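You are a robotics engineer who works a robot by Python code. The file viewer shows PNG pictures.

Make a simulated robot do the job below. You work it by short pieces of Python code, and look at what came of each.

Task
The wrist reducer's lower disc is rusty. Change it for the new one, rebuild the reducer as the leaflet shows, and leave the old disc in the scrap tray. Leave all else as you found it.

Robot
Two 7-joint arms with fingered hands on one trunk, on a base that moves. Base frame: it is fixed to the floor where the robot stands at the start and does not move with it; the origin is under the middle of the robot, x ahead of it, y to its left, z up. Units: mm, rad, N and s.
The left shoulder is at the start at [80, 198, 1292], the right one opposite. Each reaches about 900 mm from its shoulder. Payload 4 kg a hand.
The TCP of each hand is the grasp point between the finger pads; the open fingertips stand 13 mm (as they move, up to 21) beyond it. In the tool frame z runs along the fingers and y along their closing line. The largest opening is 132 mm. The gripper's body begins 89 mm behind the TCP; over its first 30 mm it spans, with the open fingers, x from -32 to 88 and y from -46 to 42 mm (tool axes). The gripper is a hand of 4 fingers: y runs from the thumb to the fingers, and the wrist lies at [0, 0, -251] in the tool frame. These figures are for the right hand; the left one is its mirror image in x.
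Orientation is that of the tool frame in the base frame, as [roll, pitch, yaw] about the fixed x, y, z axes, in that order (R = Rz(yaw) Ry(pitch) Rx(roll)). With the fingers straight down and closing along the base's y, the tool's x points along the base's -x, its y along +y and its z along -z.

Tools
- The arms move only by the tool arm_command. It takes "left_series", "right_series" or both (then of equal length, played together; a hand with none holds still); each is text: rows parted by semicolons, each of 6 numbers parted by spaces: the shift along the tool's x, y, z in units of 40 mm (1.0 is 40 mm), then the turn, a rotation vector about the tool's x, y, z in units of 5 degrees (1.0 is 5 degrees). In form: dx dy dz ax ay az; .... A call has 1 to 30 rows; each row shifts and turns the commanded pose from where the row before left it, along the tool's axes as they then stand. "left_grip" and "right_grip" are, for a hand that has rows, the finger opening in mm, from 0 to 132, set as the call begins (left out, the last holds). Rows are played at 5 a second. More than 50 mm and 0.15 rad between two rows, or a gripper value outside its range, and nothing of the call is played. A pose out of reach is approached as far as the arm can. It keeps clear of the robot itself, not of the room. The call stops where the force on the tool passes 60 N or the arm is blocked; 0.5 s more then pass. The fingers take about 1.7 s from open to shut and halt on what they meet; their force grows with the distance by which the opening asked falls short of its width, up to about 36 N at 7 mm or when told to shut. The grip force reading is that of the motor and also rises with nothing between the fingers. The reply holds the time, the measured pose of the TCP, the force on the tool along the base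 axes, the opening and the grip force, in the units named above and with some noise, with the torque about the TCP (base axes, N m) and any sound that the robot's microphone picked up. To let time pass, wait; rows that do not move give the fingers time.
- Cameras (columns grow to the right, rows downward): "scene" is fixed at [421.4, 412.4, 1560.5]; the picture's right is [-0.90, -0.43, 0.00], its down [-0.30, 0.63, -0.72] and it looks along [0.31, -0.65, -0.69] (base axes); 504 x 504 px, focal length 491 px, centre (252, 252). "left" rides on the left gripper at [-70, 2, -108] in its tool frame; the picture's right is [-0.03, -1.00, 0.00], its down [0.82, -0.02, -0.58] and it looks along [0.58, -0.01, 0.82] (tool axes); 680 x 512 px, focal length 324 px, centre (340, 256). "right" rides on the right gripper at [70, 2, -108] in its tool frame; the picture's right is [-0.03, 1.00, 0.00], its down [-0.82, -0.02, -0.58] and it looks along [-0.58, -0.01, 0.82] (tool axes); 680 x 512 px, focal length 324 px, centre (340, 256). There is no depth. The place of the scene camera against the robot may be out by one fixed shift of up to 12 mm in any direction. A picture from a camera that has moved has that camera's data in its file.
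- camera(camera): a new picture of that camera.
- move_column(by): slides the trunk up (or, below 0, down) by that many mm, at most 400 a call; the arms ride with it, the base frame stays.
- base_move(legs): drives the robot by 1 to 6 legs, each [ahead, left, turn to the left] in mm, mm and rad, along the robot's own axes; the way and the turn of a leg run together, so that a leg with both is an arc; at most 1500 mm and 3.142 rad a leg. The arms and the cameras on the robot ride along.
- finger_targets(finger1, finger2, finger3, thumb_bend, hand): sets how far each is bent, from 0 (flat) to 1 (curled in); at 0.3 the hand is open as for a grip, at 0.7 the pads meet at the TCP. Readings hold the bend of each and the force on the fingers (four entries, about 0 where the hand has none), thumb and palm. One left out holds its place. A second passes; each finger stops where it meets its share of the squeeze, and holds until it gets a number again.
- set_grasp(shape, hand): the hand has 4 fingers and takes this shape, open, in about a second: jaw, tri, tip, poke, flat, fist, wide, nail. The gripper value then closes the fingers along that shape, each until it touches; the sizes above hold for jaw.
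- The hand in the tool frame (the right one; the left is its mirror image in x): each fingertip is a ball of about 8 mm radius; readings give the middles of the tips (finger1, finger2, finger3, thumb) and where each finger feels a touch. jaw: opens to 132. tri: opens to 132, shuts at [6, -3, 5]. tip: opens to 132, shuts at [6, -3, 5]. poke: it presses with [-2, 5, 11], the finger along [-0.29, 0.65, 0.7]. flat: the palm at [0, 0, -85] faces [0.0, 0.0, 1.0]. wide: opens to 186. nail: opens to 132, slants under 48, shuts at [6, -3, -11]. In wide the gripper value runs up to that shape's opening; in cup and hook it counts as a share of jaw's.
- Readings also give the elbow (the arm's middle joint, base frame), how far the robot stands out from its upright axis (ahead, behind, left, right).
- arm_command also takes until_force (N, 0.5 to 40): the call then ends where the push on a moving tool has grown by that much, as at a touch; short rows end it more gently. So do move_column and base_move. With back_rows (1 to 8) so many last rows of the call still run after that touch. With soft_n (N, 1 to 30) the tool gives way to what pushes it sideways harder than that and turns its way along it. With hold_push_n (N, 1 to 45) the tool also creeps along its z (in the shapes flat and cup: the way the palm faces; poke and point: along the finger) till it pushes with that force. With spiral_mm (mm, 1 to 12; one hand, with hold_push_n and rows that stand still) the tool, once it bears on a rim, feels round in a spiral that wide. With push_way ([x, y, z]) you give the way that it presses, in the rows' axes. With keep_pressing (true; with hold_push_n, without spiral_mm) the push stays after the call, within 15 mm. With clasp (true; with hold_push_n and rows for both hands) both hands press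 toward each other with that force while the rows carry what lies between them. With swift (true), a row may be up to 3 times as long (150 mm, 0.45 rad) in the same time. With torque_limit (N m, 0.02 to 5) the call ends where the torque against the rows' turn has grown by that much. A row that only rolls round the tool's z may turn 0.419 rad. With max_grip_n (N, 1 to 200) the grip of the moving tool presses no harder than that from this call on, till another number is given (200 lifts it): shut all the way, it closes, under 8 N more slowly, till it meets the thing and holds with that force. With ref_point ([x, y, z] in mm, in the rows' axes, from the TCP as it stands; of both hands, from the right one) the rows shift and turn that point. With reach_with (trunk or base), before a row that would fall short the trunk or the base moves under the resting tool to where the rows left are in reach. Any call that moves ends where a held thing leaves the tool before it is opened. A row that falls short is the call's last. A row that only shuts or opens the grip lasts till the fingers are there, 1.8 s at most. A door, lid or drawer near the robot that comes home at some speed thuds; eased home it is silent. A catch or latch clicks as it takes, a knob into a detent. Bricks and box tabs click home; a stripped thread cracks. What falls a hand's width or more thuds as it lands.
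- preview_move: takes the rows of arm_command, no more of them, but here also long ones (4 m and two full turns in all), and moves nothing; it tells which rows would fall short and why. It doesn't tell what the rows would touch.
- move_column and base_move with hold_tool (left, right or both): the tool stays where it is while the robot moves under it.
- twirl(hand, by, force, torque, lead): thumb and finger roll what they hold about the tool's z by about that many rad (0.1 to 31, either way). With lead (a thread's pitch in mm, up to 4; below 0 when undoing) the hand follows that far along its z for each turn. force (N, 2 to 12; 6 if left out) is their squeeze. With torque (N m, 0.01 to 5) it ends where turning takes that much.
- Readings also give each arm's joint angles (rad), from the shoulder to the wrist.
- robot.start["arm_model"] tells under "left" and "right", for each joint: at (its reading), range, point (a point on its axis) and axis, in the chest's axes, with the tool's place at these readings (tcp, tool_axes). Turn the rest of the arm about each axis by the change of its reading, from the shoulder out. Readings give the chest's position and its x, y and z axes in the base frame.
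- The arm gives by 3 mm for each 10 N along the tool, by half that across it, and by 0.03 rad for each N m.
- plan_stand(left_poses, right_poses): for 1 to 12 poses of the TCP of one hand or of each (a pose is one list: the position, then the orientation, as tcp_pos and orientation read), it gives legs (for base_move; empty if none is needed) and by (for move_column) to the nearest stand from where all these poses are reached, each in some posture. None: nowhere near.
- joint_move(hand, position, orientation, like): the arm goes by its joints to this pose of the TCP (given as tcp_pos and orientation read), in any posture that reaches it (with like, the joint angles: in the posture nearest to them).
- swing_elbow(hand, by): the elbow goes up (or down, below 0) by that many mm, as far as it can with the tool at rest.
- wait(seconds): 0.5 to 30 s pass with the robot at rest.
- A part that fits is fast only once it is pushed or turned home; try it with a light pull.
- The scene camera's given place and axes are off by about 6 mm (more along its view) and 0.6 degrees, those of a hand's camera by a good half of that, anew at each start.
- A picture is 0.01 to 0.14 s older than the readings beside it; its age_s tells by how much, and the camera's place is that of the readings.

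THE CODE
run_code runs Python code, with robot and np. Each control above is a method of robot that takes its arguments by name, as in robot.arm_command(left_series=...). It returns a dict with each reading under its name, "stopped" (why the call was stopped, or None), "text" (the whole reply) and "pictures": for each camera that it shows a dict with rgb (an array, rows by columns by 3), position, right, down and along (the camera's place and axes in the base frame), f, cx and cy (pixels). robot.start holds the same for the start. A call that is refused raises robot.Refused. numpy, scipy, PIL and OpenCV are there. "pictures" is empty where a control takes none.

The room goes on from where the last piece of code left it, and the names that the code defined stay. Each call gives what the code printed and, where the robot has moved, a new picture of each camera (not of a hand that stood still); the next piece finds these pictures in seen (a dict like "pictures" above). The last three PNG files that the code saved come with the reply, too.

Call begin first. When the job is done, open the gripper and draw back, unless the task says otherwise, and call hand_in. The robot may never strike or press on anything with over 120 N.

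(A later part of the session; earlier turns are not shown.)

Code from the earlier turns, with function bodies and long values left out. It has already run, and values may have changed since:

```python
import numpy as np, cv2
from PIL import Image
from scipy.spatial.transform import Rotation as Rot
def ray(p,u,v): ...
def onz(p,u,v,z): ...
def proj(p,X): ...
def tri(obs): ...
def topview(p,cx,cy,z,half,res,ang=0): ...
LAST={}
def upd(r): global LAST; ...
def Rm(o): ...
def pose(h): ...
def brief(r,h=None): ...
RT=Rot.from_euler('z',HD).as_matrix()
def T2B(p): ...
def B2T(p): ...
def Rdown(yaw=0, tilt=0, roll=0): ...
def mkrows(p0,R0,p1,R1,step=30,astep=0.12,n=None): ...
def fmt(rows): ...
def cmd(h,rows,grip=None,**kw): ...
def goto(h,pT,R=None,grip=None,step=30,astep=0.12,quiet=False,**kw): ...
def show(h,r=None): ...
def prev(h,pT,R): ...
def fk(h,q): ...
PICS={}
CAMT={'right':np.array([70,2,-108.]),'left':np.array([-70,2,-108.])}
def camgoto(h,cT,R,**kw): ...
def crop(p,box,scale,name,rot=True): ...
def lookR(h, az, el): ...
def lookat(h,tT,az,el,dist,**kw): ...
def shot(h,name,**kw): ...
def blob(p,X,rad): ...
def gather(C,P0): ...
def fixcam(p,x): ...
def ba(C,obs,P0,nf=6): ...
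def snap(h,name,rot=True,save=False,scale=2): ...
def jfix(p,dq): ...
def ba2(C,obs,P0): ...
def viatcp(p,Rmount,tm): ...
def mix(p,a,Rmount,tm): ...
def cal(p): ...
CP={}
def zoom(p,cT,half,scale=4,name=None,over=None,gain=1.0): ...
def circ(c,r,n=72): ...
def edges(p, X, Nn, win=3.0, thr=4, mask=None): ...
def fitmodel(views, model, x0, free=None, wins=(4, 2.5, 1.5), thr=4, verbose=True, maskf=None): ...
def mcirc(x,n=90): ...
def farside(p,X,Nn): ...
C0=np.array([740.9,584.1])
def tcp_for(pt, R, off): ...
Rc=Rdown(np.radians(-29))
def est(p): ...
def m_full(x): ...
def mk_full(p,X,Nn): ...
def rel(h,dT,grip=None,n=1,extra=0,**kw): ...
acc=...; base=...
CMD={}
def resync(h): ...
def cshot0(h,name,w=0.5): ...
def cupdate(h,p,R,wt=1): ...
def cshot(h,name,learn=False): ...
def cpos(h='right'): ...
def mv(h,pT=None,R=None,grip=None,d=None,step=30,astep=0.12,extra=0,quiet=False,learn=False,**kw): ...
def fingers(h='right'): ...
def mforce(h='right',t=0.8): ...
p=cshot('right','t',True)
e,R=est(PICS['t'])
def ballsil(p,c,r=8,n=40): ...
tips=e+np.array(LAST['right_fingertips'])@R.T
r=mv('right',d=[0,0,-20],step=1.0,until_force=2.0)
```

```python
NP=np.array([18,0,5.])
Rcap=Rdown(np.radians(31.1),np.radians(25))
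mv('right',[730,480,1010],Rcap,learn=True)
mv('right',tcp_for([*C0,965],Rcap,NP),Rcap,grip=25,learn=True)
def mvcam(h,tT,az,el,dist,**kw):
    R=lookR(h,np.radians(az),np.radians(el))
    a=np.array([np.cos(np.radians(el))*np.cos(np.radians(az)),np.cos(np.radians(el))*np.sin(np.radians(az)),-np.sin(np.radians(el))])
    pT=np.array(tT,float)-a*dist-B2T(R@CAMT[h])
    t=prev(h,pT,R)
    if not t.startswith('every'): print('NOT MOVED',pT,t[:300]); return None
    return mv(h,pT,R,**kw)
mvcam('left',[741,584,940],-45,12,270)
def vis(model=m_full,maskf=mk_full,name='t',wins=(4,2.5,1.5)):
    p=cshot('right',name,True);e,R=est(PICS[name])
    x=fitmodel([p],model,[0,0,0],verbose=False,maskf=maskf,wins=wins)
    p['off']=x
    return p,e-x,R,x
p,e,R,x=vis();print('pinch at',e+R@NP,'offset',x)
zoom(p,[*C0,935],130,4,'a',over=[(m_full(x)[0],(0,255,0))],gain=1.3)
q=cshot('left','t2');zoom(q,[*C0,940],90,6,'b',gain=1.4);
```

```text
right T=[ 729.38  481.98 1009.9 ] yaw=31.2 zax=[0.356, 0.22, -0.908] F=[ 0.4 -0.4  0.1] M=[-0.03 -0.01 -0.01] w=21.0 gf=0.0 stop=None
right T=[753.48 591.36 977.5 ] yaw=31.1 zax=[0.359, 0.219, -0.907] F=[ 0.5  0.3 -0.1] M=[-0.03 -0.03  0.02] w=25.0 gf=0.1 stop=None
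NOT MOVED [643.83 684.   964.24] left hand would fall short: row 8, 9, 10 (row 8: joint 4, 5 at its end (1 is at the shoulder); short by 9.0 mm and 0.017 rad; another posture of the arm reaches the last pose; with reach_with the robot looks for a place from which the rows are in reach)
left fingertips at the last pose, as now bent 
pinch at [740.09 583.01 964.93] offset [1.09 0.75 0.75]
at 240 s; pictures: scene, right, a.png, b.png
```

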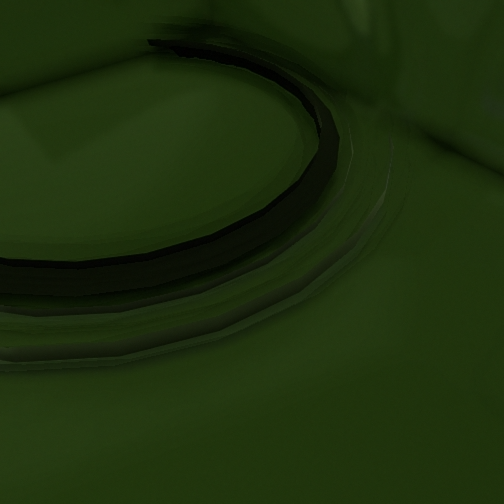

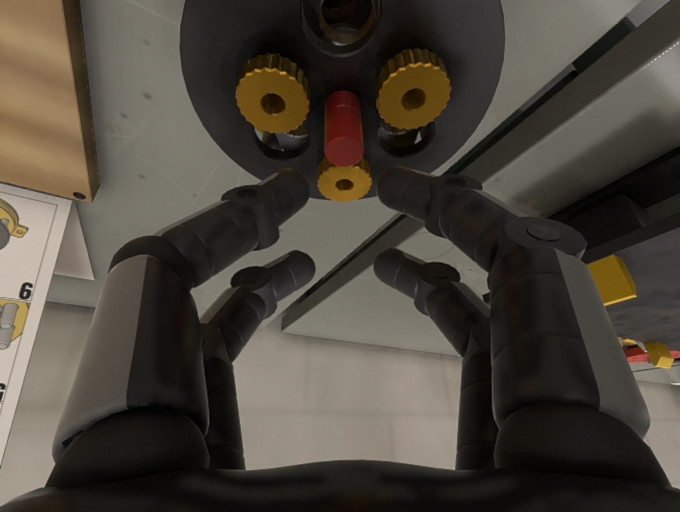

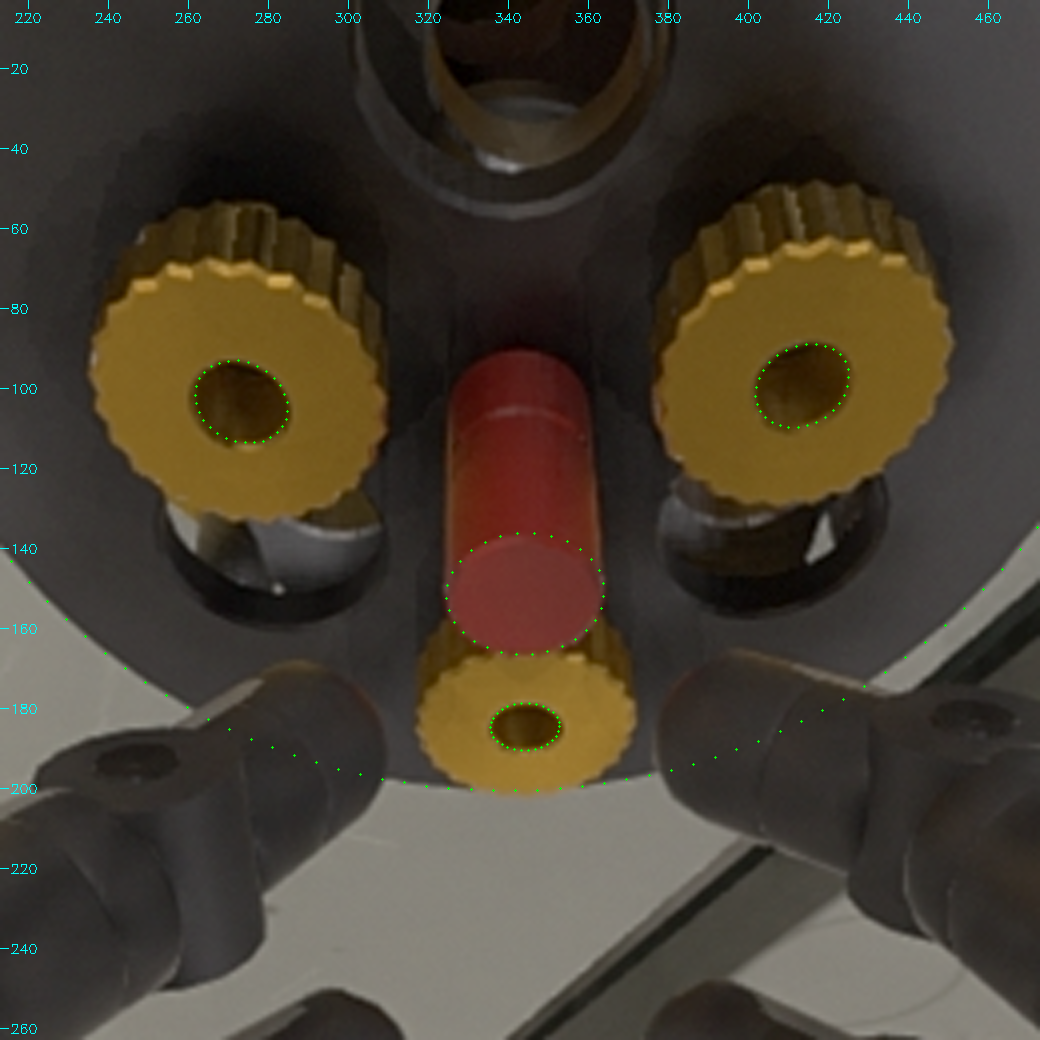

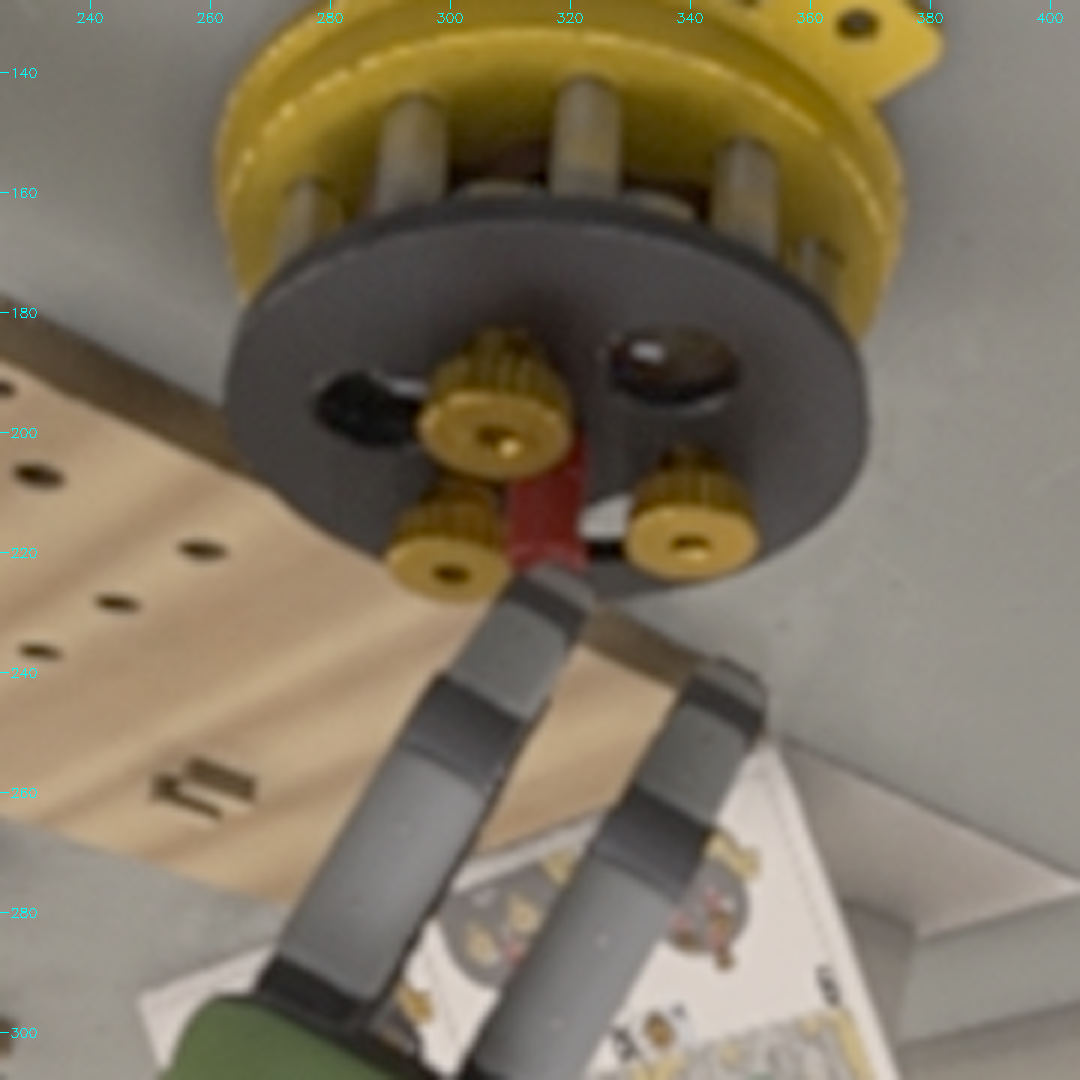

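```python
def servo(target,off,model=m_full,maskf=mk_full,tol=0.45,n=4,axes=(1,1,1),wins=(4,2.5,1.5)):
    for i in range(n):
        p,e,R,x=vis(model,maskf,wins=wins);cur=e+R@off;err=(np.array(target)-cur)*axes
        print('  servo at',cur,'err',err,'off',x)
        if np.abs(err).max()<tol or i==n-1: break
        mv('right',d=err*(1 if i==0 else 0.8),quiet=True)
    return p,e,R,x
Rcap=Rdown(np.radians(31.1),np.radians(35))
mv('right',tcp_for([*C0,956],Rcap,NP),Rcap,grip=22,learn=True)
p,e,R,x=servo([*C0,956],NP)
r=mv('right',d=[0,0,-15],step=1.5,until_force=2.5)
p,e,R,x=vis();print('pinch at',e+R@NP,mforce());fingers()
zoom(p,[*C0,935],130,4,'a',over=[(m_full(x)[0],(0,255,0))],gain=1.3)
q=cshot('left','t2');zoom(q,[*C0,940],70,7,'b',gain=1.4);
```

```text
right T=[751.26 589.99 969.8 ] yaw=30.7 zax=[0.494, 0.288, -0.82] F=[-0.6  0.3 -0.1] M=[-0.    0.01  0.01] w=23.0 gf=0.1 stop=None
  servo at [740.27 583.29 954.59] err [0.63 0.81 1.41] off [1.1  0.35 0.29]
  servo at [740.42 583.86 956.13] err [ 0.48  0.24 -0.13] off [ 0.89 -0.1   0.54]
  servo at [740.53 584.45 956.62] err [ 0.37 -0.35 -0.62] off [ 0.89 -0.08  0.55]
  servo at [740.6  585.13 956.02] err [ 0.3  -1.03 -0.02] off [ 0.94 -0.39  0.3 ]
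right T=[751.35 590.25 956.4 ] yaw=30.7 zax=[0.494, 0.288, -0.82] F=[0.5 0.3 0.2] M=[-0.    0.01 -0.01] w=23.0 gf=0.0 stop=None
pinch at [741.03 584.23 940.93] [-0.05  0.06 -0.07]
  w 23.0 gf 0.1 ff [0.0, 0.0, 0.1, 0.0, 0.1, 0.0] tips [[18.5, 18.2, 4.6], [-17.4, 19.1, 4.9], [-17.6, -17.1, 5.4], [17.7, -18.5, 5.2]]
at 249 s; pictures: scene, right, a.png, b.png
```

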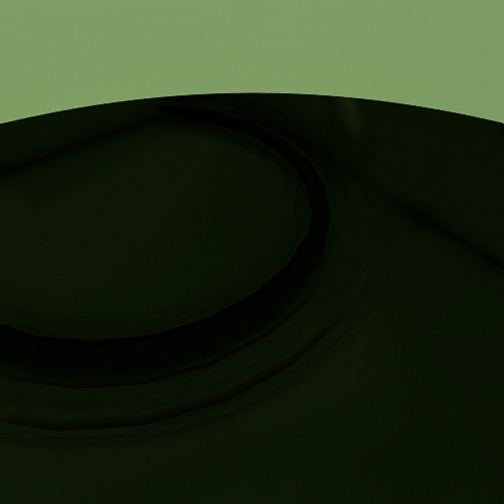

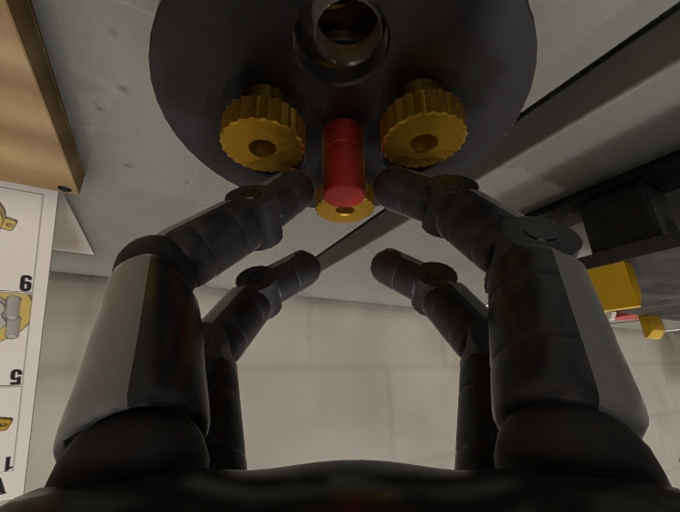

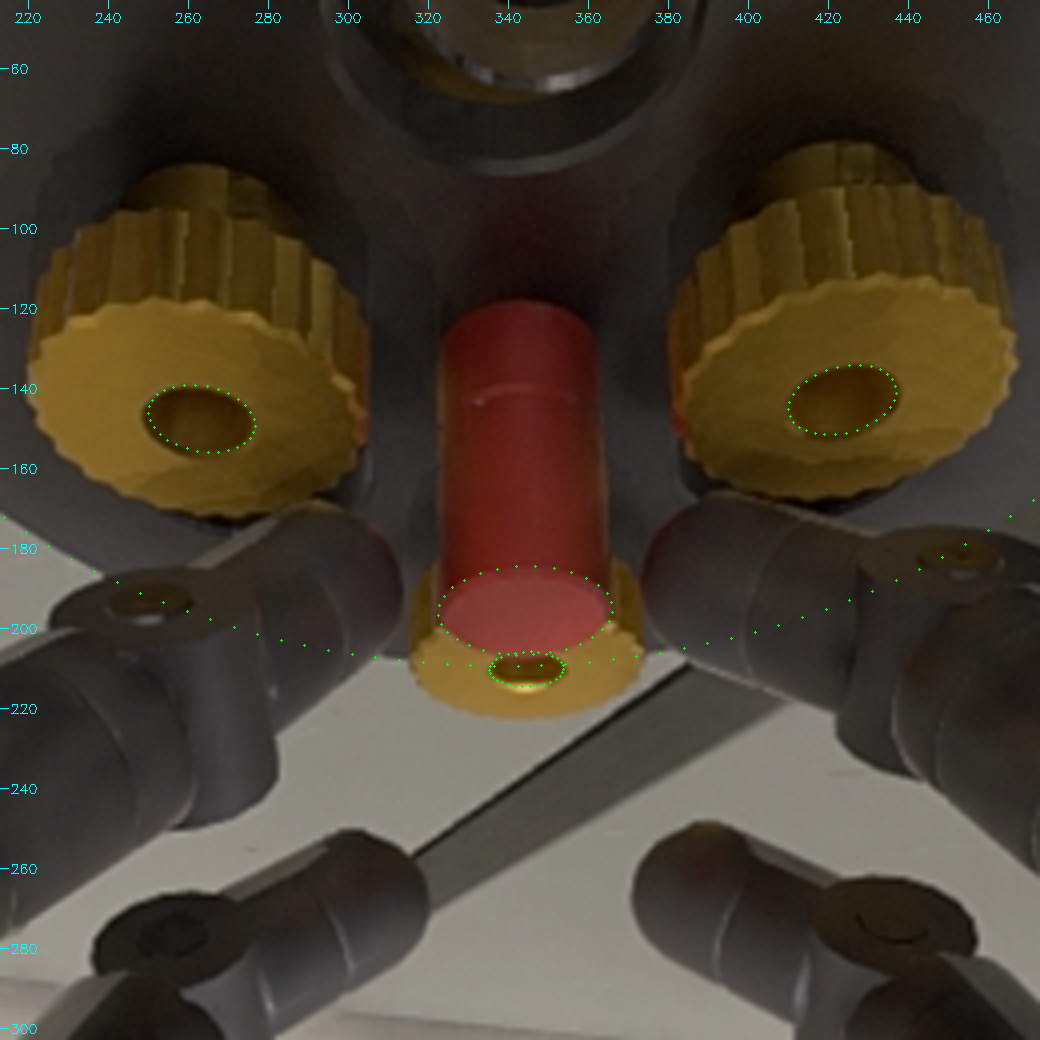

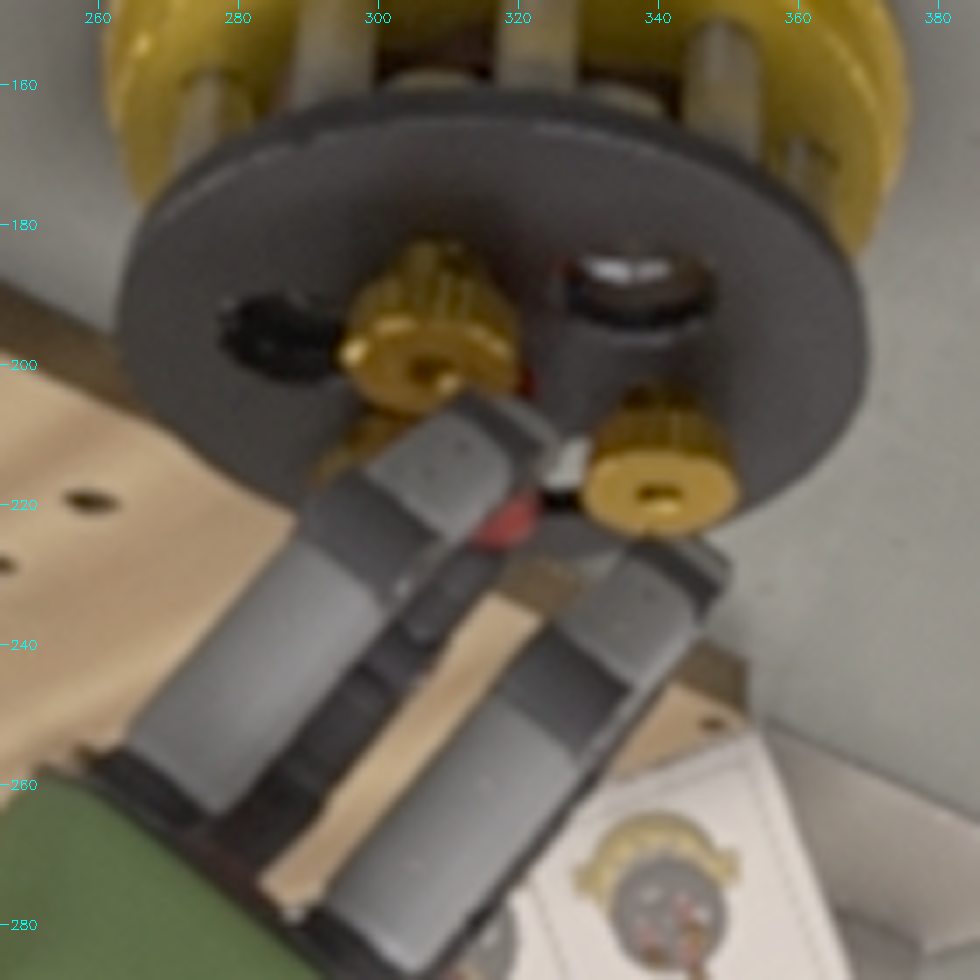

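```python
mv('right',d=[0,0,-1.0],quiet=True);print(mforce())
r=mv('right',grip=6,extra=4,max_grip_n=8);fingers();print(mforce())
p,e,R,x=vis();print('pinch at',e+R@NP);CAPGRIP=(e.copy(),R.copy());PICS['capgrip']=PICS['t'];CP['capgrip']=p
a=zoom(p,[*C0,935],90,4,gain=1.3)
for i in range(3):
    mv('right',d=[0,0,1.0],quiet=True);print(cpos(),mforce(),LAST['right_finger forces'],LAST['right_width'])
p,e,R,x=vis();print('pinch at',e+R@NP)
b=zoom(p,[*C0,935],90,4,over=[(m_full(x)[0],(0,255,0))],gain=1.3)
Image.fromarray(np.hstack([a,b])).save('a.png')
```

```text
[0.94 0.03 0.84]
right T=[751.43 589.85 955.7 ] yaw=30.7 zax=[0.494, 0.288, -0.82] F=[ 0.6 -0.4 -1. ] M=[ 0.03 -0.04  0.02] w=11.0 gf=8.0 stop=None
  w 11.0 gf 8.0 ff [6.9, 0.0, 0.0, 0.0, 7.2, 0.0] tips [[17.7, 13.9, 5.2], [-17.7, 6.8, 1.7], [-18.3, -6.1, 2.0], [17.4, -12.7, 4.7]]
[ 0.06 -0.15 -0.32]
pinch at [740.67 584.   940.07]
[751.93 590.34 955.86] [-1.37 -2.02 -1.1 ] [6.6, 0.0, 0.0, 0.0, 7.3, 0.1] 10.9
[751.93 590.34 956.86] [-1.83 -1.86 -3.37] [6.4, 0.0, 0.1, 0.1, 6.9, 0.0] 10.9
[751.93 590.34 957.86] [-1.73 -1.61 -4.05] [6.3, 0.1, 0.0, 0.0, 7.0, 0.1] 10.9
pinch at [741.04 584.27 941.09]
at 258 s; pictures: scene, right, a.png
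```

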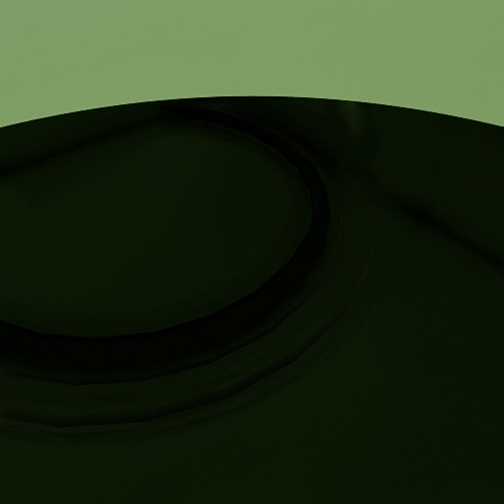

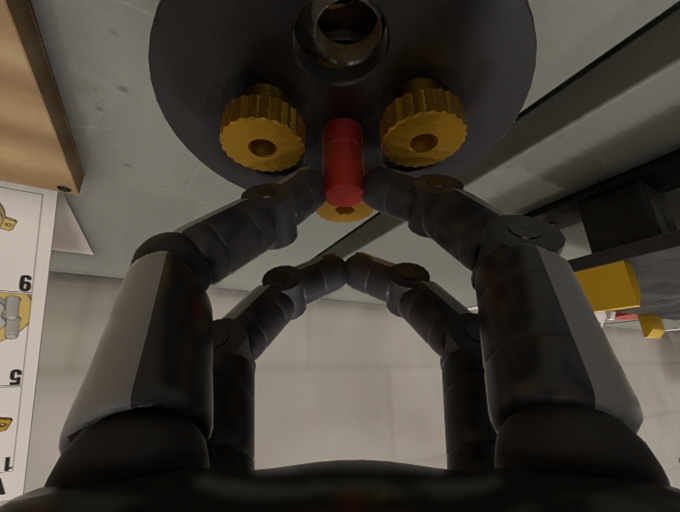

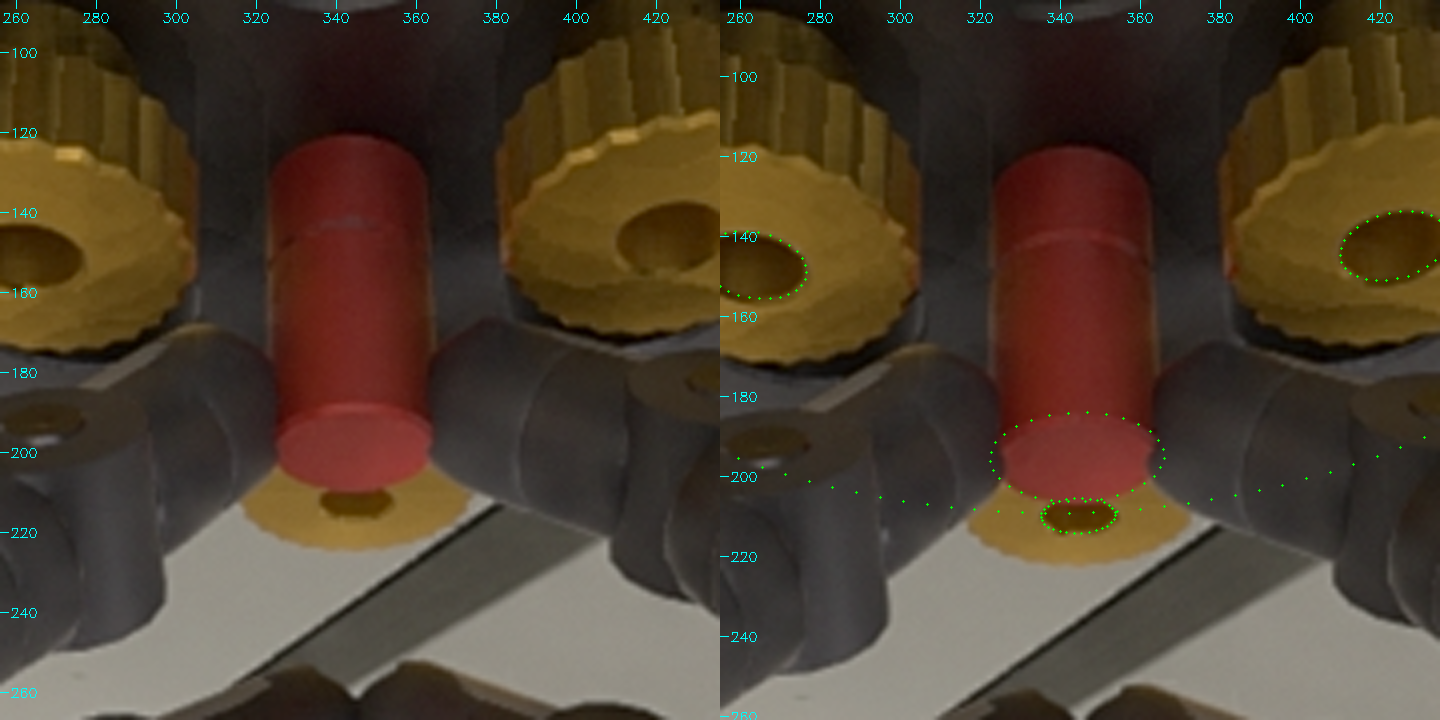

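```python
mv('right',d=[0,0,-2.5],quiet=True);print(mforce())
r=mv('right',grip=0,extra=3,max_grip_n=14);fingers();print(mforce())
for i in range(9):
    r=mv('right',d=[0,0,1.0],quiet=True);f=mforce(t=0.5);print(cpos(),f,LAST['right_finger forces'],LAST['right_width'],[l for l in r['text'].split('\n') if 'sound' in l or 'heard' in l])
    if f[2]<-10 or r['stopped']: break
p,e,R,x=vis();print('pinch at',e+R@NP)
zoom(p,[*C0,935],90,5,'a',over=[(m_full(x)[0],(0,255,0))],gain=1.3);
```

```text
[-1.12 -0.86 -2.53]
right T=[752.88 590.31 956.4 ] yaw=30.9 zax=[0.493, 0.292, -0.82] F=[-1.3 -2.  -1.1] M=[ 0.   -0.03  0.  ] w=9.3 gf=13.9 stop=None
  w 9.3 gf 13.9 ff [12.7, 0.1, 0.0, 0.0, 13.1, 0.0] tips [[17.7, 13.9, 5.2], [-18.2, 6.0, 1.9], [-17.8, -5.0, 1.8], [18.3, -12.1, 4.9]]
[-2.13 -1.95 -1.97]
[752.11 590.4  956.06] [-2.01 -2.13 -2.09] [12.5, 0.0, 0.0, 0.0, 13.1, 0.0] 9.3 []
[752.11 590.4  957.06] [-1.63 -1.92 -3.9 ] [12.1, 0.0, 0.0, 0.0, 13.1, 0.0] 8.7 []
[752.11 590.4  958.06] [ 0.38 -0.53  0.21] [12.9, 0.0, 0.0, 0.1, 13.3, 0.1] 8.7 ['heard: pop']
[752.11 590.4  959.06] [ 0.16 -0.93 -0.14] [12.7, 0.1, 0.1, 0.0, 13.5, 0.1] 8.7 []
[752.11 590.4  960.06] [ 0.75 -0.76  0.28] [12.5, 0.0, 0.0, 0.1, 13.7, 0.0] 8.7 []
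[752.11 590.4  961.06] [ 0.77 -0.95  0.21] [12.5, 0.0, 0.1, 0.0, 13.8, 0.0] 8.7 []
[752.11 590.4  962.06] [ 0.63 -0.48 -0.39] [12.6, 0.1, 0.0, 0.1, 13.5, 0.0] 8.7 []
[752.11 590.4  963.06] [ 0.41 -0.52  0.44] [12.8, 0.1, 0.0, 0.0, 13.4, 0.1] 8.8 []
[752.11 590.4  964.06] [ 0.35 -0.65 -0.13] [13.0, 0.0, 0.0, 0.1, 13.4, 0.0] 8.8 []
pinch at [740.44 584.48 949.37]
at 273 s; pictures: scene, right, a.png
```

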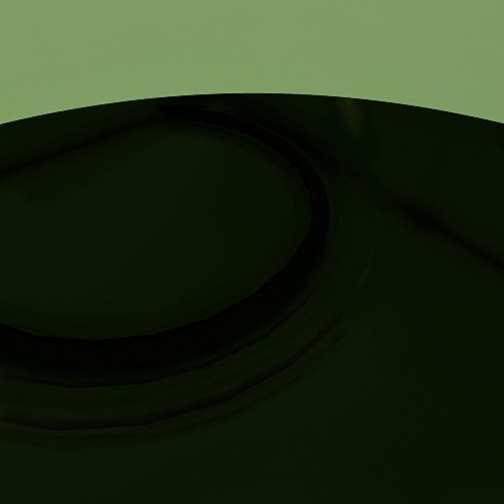

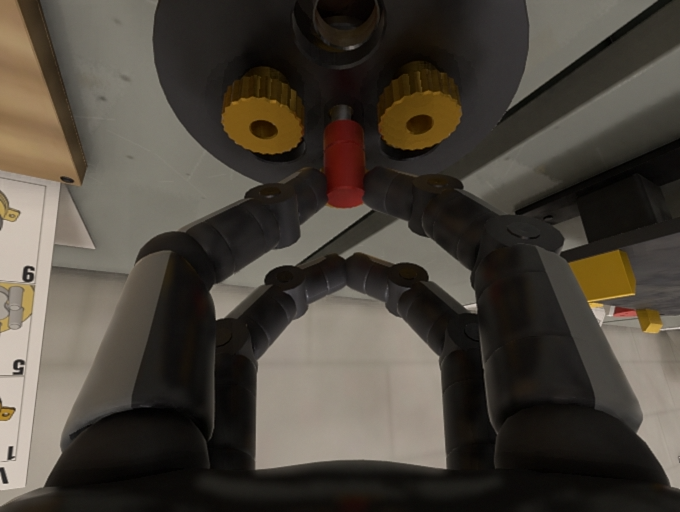

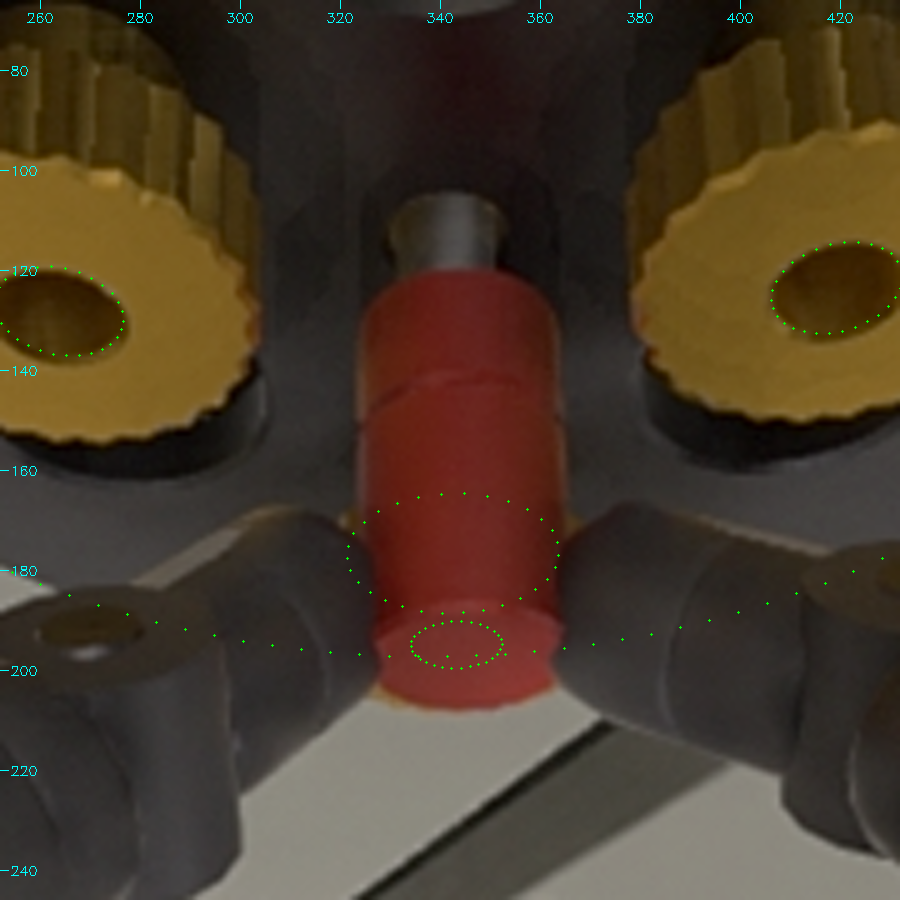

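```python
def heard(r): return [l for l in r['text'].split('\n') if l.startswith('heard')]
r=mv('right',d=[0,0,10],step=2,max_grip_n=9);print(heard(r));fingers()
r=mv('right',d=[0,0,25],step=5);print(heard(r));fingers()
p=cshot('right','t',True);e,R=est(PICS['t'])
pin=e+R@NP
def m_cap(x):
    A,N=mcirc([x[0],x[1],x[2],8.05],40);B,N2=mcirc([x[0]+x[3],x[1]+x[4],x[2]-30,8.05],40);return np.vstack([A,B]),np.vstack([N,N2])
zoom(p,pin-[0,0,20],100,5,'a',over=[(m_cap([*pin[:2],pin[2]+3.6,0,0])[0],(0,255,0))],gain=1.3)
q=cshot('left','t2');zoom(q,[*C0,940],70,7,'b',gain=1.4);
```

```text
right T=[752.12 590.5  974.  ] yaw=30.7 zax=[0.494, 0.288, -0.82] F=[1.5 0.3 0. ] M=[-0.    0.03 -0.01] w=9.5 gf=9.2 stop=None
[]
  w 9.5 gf 9.2 ff [8.7, 0.1, 0.1, 0.1, 8.8, 0.0] tips [[18.0, 14.6, 5.2], [-18.2, 6.0, 1.9], [-17.8, -6.3, 2.4], [18.7, -12.9, 4.4]]
right T=[751.47 591.41 998.7 ] yaw=30.7 zax=[0.494, 0.288, -0.82] F=[-0.6  0.1  0.2] M=[-0.01 -0.    0.02] w=9.4 gf=8.7 stop=None
[]
  w 9.4 gf 8.7 ff [8.9, 0.1, 0.0, 0.0, 8.9, 0.0] tips [[18.1, 14.8, 5.2], [-18.2, 6.0, 1.9], [-17.8, -6.3, 2.4], [18.7, -12.9, 4.4]]
at 277 s; pictures: scene, right, a.png, b.png
```

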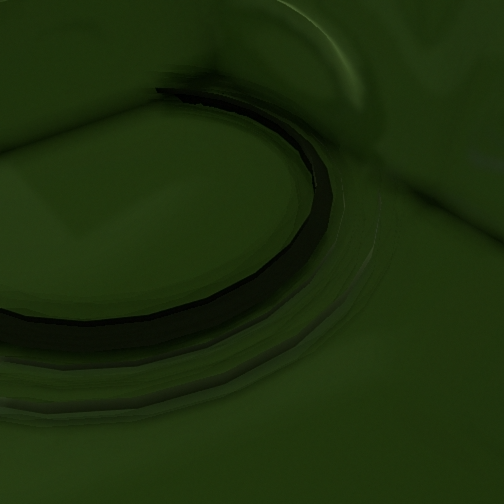

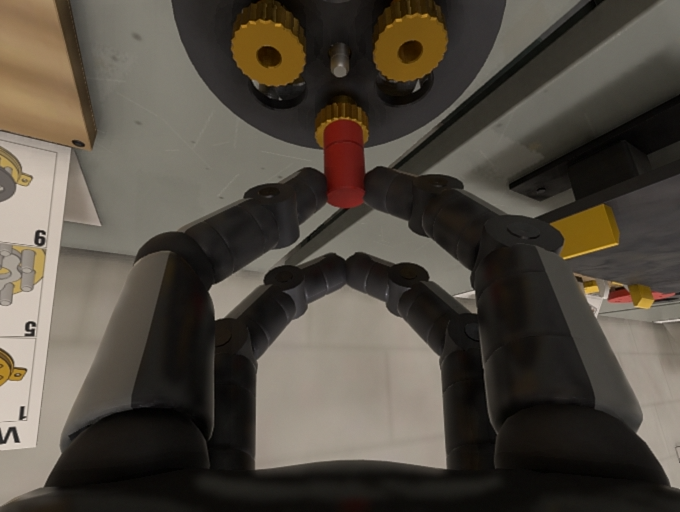

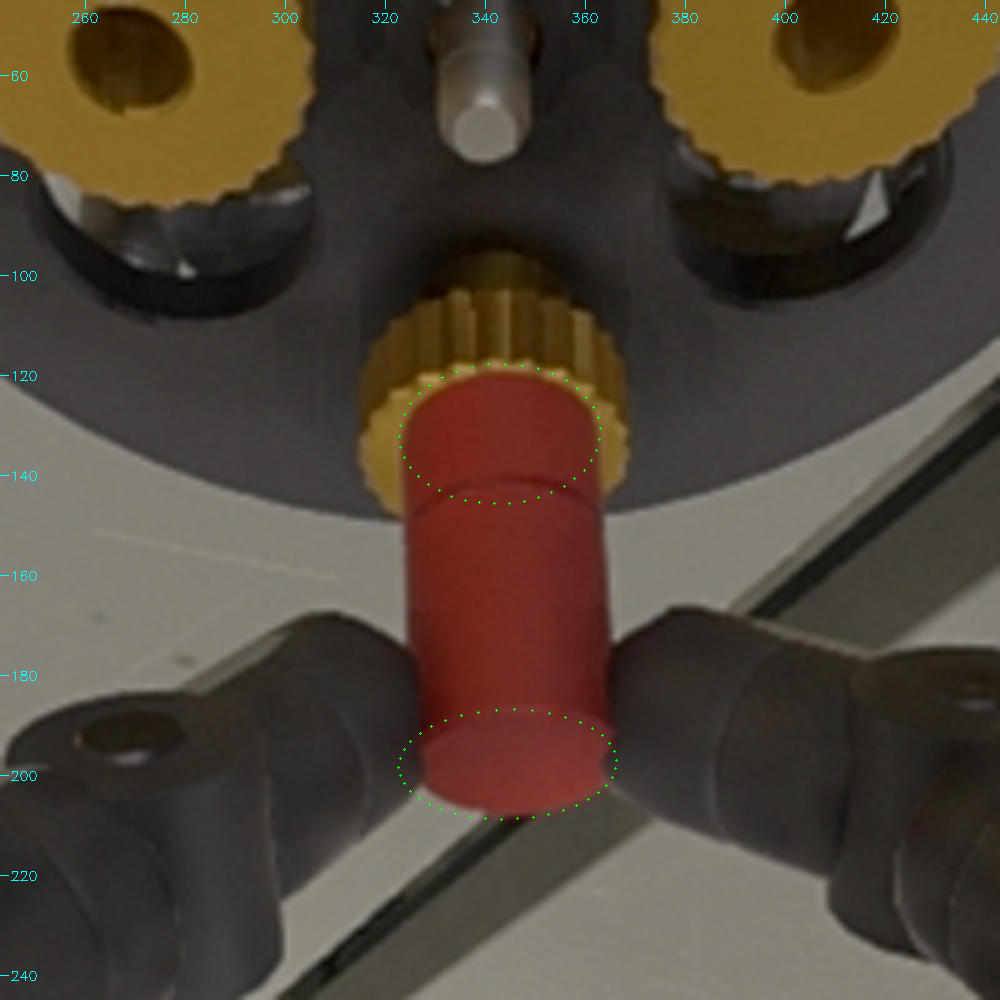

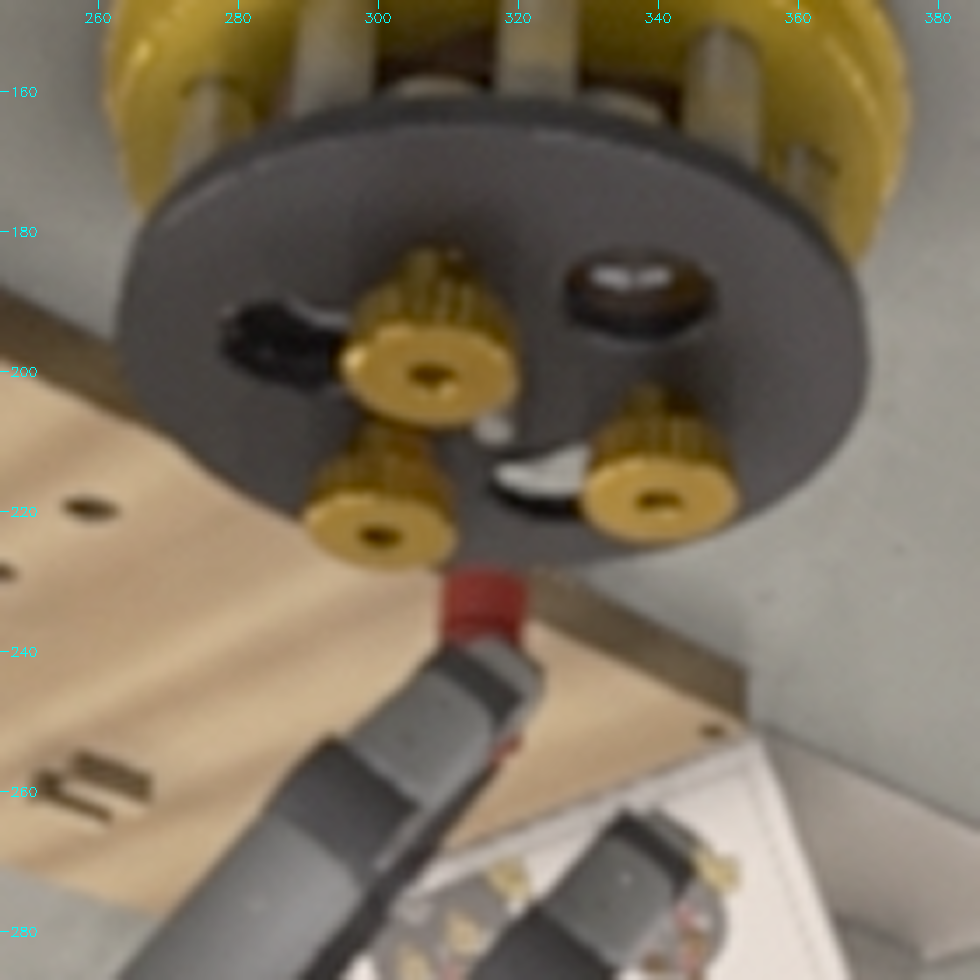

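```python
CAPS=np.array([865,425.])
mv('right',tcp_for([*CAPS,984],Rcap,NP),Rcap,step=15)
mv('right',tcp_for([*CAPS,903],Rcap,NP),Rcap,step=12,learn=True);fingers()
r=mv('right',d=[0,0,-10],step=1.0,until_force=1.8)
print(mforce());p=cshot('right','t',True);e,R=est(PICS['t']);pin=e+R@NP;print(pin)
zoom(p,pin-[0,0,20],100,5,'a',over=[(m_cap([*pin[:2],pin[2]+3.6,0,0])[0],(0,255,0))],gain=1.3);
```

```text
!! short? [-45.38  57.55   2.58] ['right hand out of reach, approached as far as the arm can: row 10 (row 10: joint 5 at its end (1 is at the shoulder); short by 15.0 mm and 0.0 rad)']
right T=[ 829.79  488.68 1001.  ] yaw=30.7 zax=[0.494, 0.288, -0.82] F=[ 0.2  0.3 -1. ] M=[-0.    0.01 -0.03] w=9.2 gf=9.1 stop=None
!! short? [-42.29  58.01  63.18] ['right hand out of reach, approached as far as the arm can: row 3 (row 3: joint 3, 5 at its end (1 is at the shoulder); short by 13.0 mm and 0.017 rad)']
!! pose off command by [-42.5  57.7  62.7]
right T=[832.75 489.2  980.4 ] yaw=31.0 zax=[0.48, 0.284, -0.83] F=[-0.   0.3 -0.4] M=[-0.   -0.01  0.01] w=9.2 gf=8.9 stop=None
  w 9.2 gf 8.9 ff [8.8, 0.0, 0.1, 0.1, 8.8, 0.0] tips [[18.1, 14.8, 5.2], [-18.2, 6.0, 1.9], [-17.8, -6.3, 2.4], [17.5, -12.1, 4.4]]
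!! short? [-44.35  57.93  64.78] []
right T=[830.82 489.06 972.2 ] yaw=31.0 zax=[0.482, 0.284, -0.829] F=[-1.3  0.  -0.4] M=[0.01 0.02 0.03] w=9.2 gf=8.8 stop=None
[-0.14 -0.1   0.28]
!! pose off command by [-44.76  58.87  64.63]
[819.99 483.75 957.86]
at 284 s; pictures: scene, right, a.png
```

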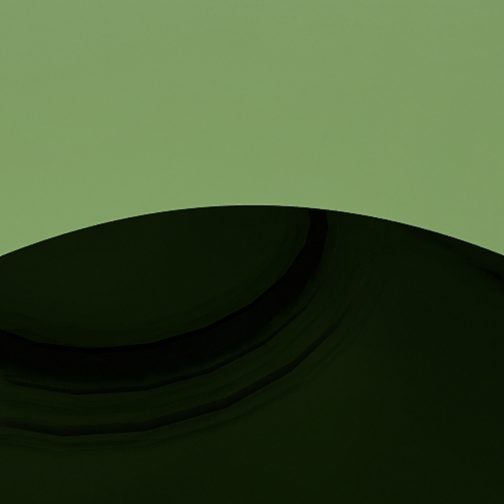

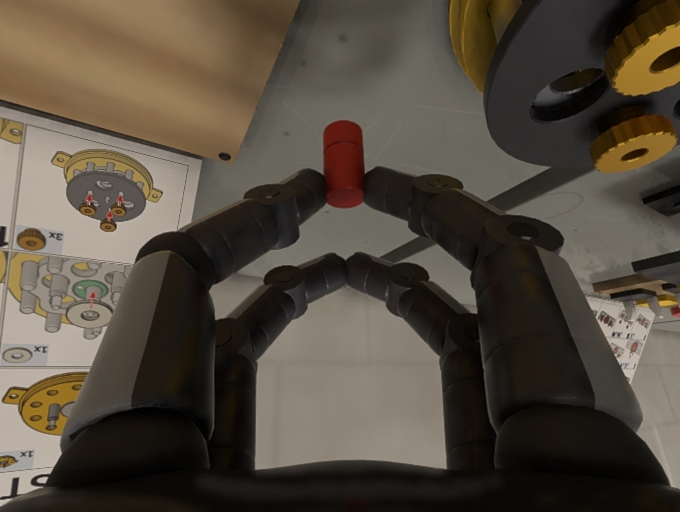

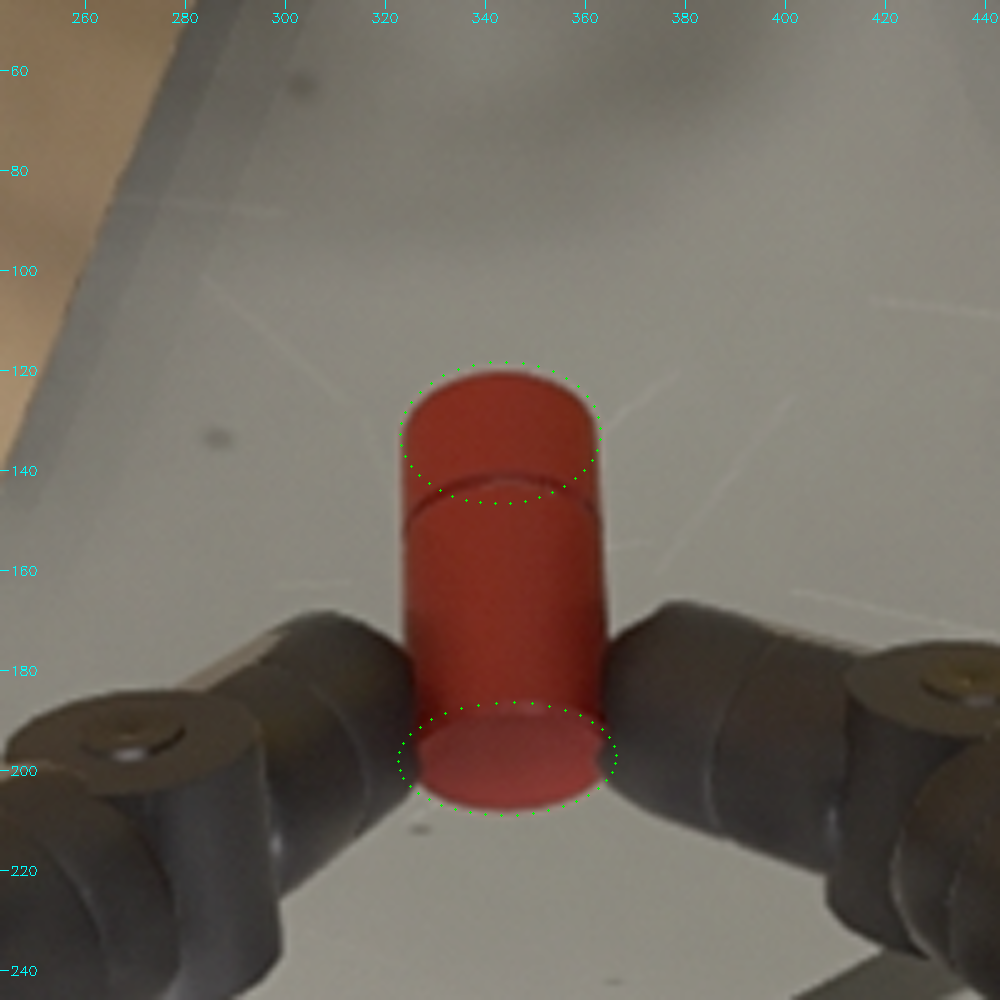

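```python
class Short(Exception): pass
def mv(h,pT=None,R=None,grip=None,d=None,step=30,astep=0.12,extra=0,quiet=False,learn=False,check=True,**kw):
    p0,R0,n=CMD[h];R=R0 if R is None else R
    p1=T2B(pT) if pT is not None else p0+T2B(d if d is not None else [0,0,0])
    rows=mkrows(p0,R0,p1,R,step,astep)+[np.zeros(6)]*extra
    if check and (np.linalg.norm(p1-p0)>6 or np.linalg.norm(R-R0)>0.05):
        t=robot.preview_move(**{h+'_series':fmt(mkrows(p0,R0,p1,R,n=min(len(rows),20)))})['text']
        if not t.startswith('every'): raise Short(t[:400])
    for i in range(0,len(rows),30):
        r=cmd(h,rows[i:i+30],grip,**kw)
        if heard(r): print('  ',heard(r))
        if r['stopped'] or 'out of reach' in r['text']: break
    if 'out of reach' in r['text']:
        resync(h); raise Short([l for l in r['text'].split('\n') if 'out of reach' in l])
    if r['stopped'] or any(k in kw for k in('hold_push_n','soft_n','spiral_mm')):
        if r['stopped']: print('  STOP:',r['stopped'][:110])
        resync(h)
    else:
        CMD[h]=[p1,R,n]
        if np.linalg.norm(pose(h)[0]-p1)>7: print('!! off command',B2T(pose(h)[0]-p1))
        if learn: cshot(h,'_l',True)
    if not quiet: show(h)
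    return r
def prev(h,pT,R):
    p0,R0,_=CMD[h]
    return robot.preview_move(**{h+'_series':fmt(mkrows(p0,R0,T2B(pT),R,n=15))})['text']
resync('right')
print(LAST['right_joint angles'],LAST['chest position'])
for yaw in(10,-10,-30,-50):
    R=Rdown(np.radians(yaw),np.radians(35))
    print(yaw,prev('right',tcp_for([*CAPS,950],R,NP),R)[:200],prev('right',tcp_for([*CAPS,895],R,NP),R)[:200])
```

```text
[0.199, 0.162, 0.147, 1.77, 2.88, 1.969, 0.29] [516.3, 527.8, 1378.2]
10 every row is in reach
right fingertips at the last pose, as now bent (base frame): [[966.0, 29.0, 950.0], [991.0, 14.0, 973.0], [988.0, 2.0, 973.0], [959.0, 3.0, 948.0]] right hand would fall short: row 1, 3, 5, 7, 9, 11, 14 (row 1: joint 5 at its end (1 is at the shoulder); short by 7.0 mm and 0.017 rad; another posture of the arm reaches the last pose; with reach_wi
-10 every row is in reach
right fingertips at the last pose, as now bent (base frame): [[971.0, 27.0, 950.0], [989.0, 4.0, 973.0], [982.0, -5.0, 973.0], [955.0, 5.0, 948.0]] every row is in reach
right fingertips at the last pose, as now bent (base frame): [[971.0, 27.0, 895.0], [989.0, 4.0, 918.0], [982.0, -6.0, 918.0], [955.0, 5.0, 894.0]]
-30 every row is in reach
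right fingertips at the last pose, as now bent (base frame): [[974.0, 24.0, 950.0], [984.0, -4.0, 973.0], [974.0, -10.0, 973.0], [952.0, 8.0, 949.0]] every row is in reach
right fingertips at the last pose, as now bent (base frame): [[974.0, 23.0, 895.0], [984.0, -4.0, 918.0], [974.0, -11.0, 918.0], [952.0, 8.0, 894.0]]
-50 every row is in reach
right fingertips at the last pose, as now bent (base frame): [[977.0, 19.0, 950.0], [976.0, -10.0, 973.0], [964.0, -13.0, 973.0], [950.0, 12.0, 948.0]] every row is in reach
right fingertips at the last pose, as now bent (base frame): [[977.0, 19.0, 895.0], [976.0, -10.0, 918.0], [964.0, -13.0, 918.0], [950.0, 12.0, 894.0]]
at 285 s; pictures: scene
```

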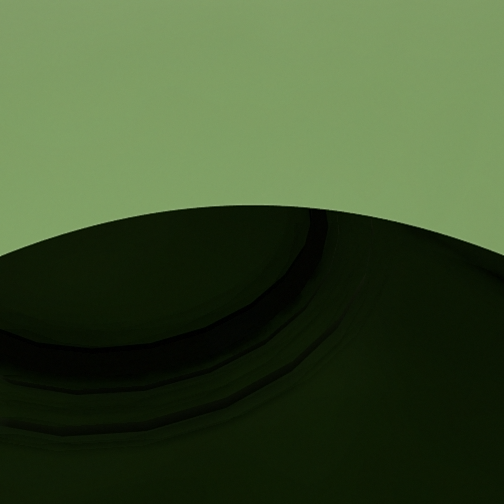

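```python
Rcap2=Rdown(np.radians(-15),np.radians(35))
mv('right',tcp_for([*CAPS,960],Rcap2,NP),Rcap2,step=10,astep=0.07)
mv('right',tcp_for([*CAPS,903],Rcap2,NP),Rcap2,step=10,learn=True);fingers()
r=mv('right',d=[0,0,-10],step=1.0,until_force=1.8)
print(mforce());p=cshot('right','t',True);e,R=est(PICS['t']);pin=e+R@NP;print(pin)
zoom(p,pin-[0,0,20],100,5,'a',over=[(m_cap([*pin[:2],pin[2]+3.6,0,0])[0],(0,255,0))],gain=1.3);
```

```text
right T=[874.43 422.5  973.8 ] yaw=-14.6 zax=[0.553, -0.15, -0.82] F=[ 0.8 -0.1 -0.4] M=[ 0.   -0.01  0.02] w=8.5 gf=8.6 stop=None
right T=[876.13 422.64 917.5 ] yaw=-14.6 zax=[0.553, -0.15, -0.82] F=[-0.6  1.   0.2] M=[-0.01 -0.    0.02] w=8.9 gf=8.7 stop=None
  w 8.9 gf 8.7 ff [9.1, 0.0, 0.0, 0.1, 9.0, 0.1] tips [[18.1, 14.8, 5.2], [-18.2, 6.0, 1.9], [-17.8, -6.3, 2.4], [18.6, -11.5, 4.7]]
  STOP: stopped in row 10 (right hand): the force on the tool changed by as much as was asked; the commanded pose now 
right T=[875.47 421.   911.1 ] yaw=-14.5 zax=[0.554, -0.15, -0.819] F=[-0.3  0.6 -0.1] M=[ 0.01 -0.    0.01] w=8.8 gf=9.2 stop=None
[0.07 0.16 0.21]
[863.79 423.93 896.54]
at 295 s; pictures: scene, right, a.png
```

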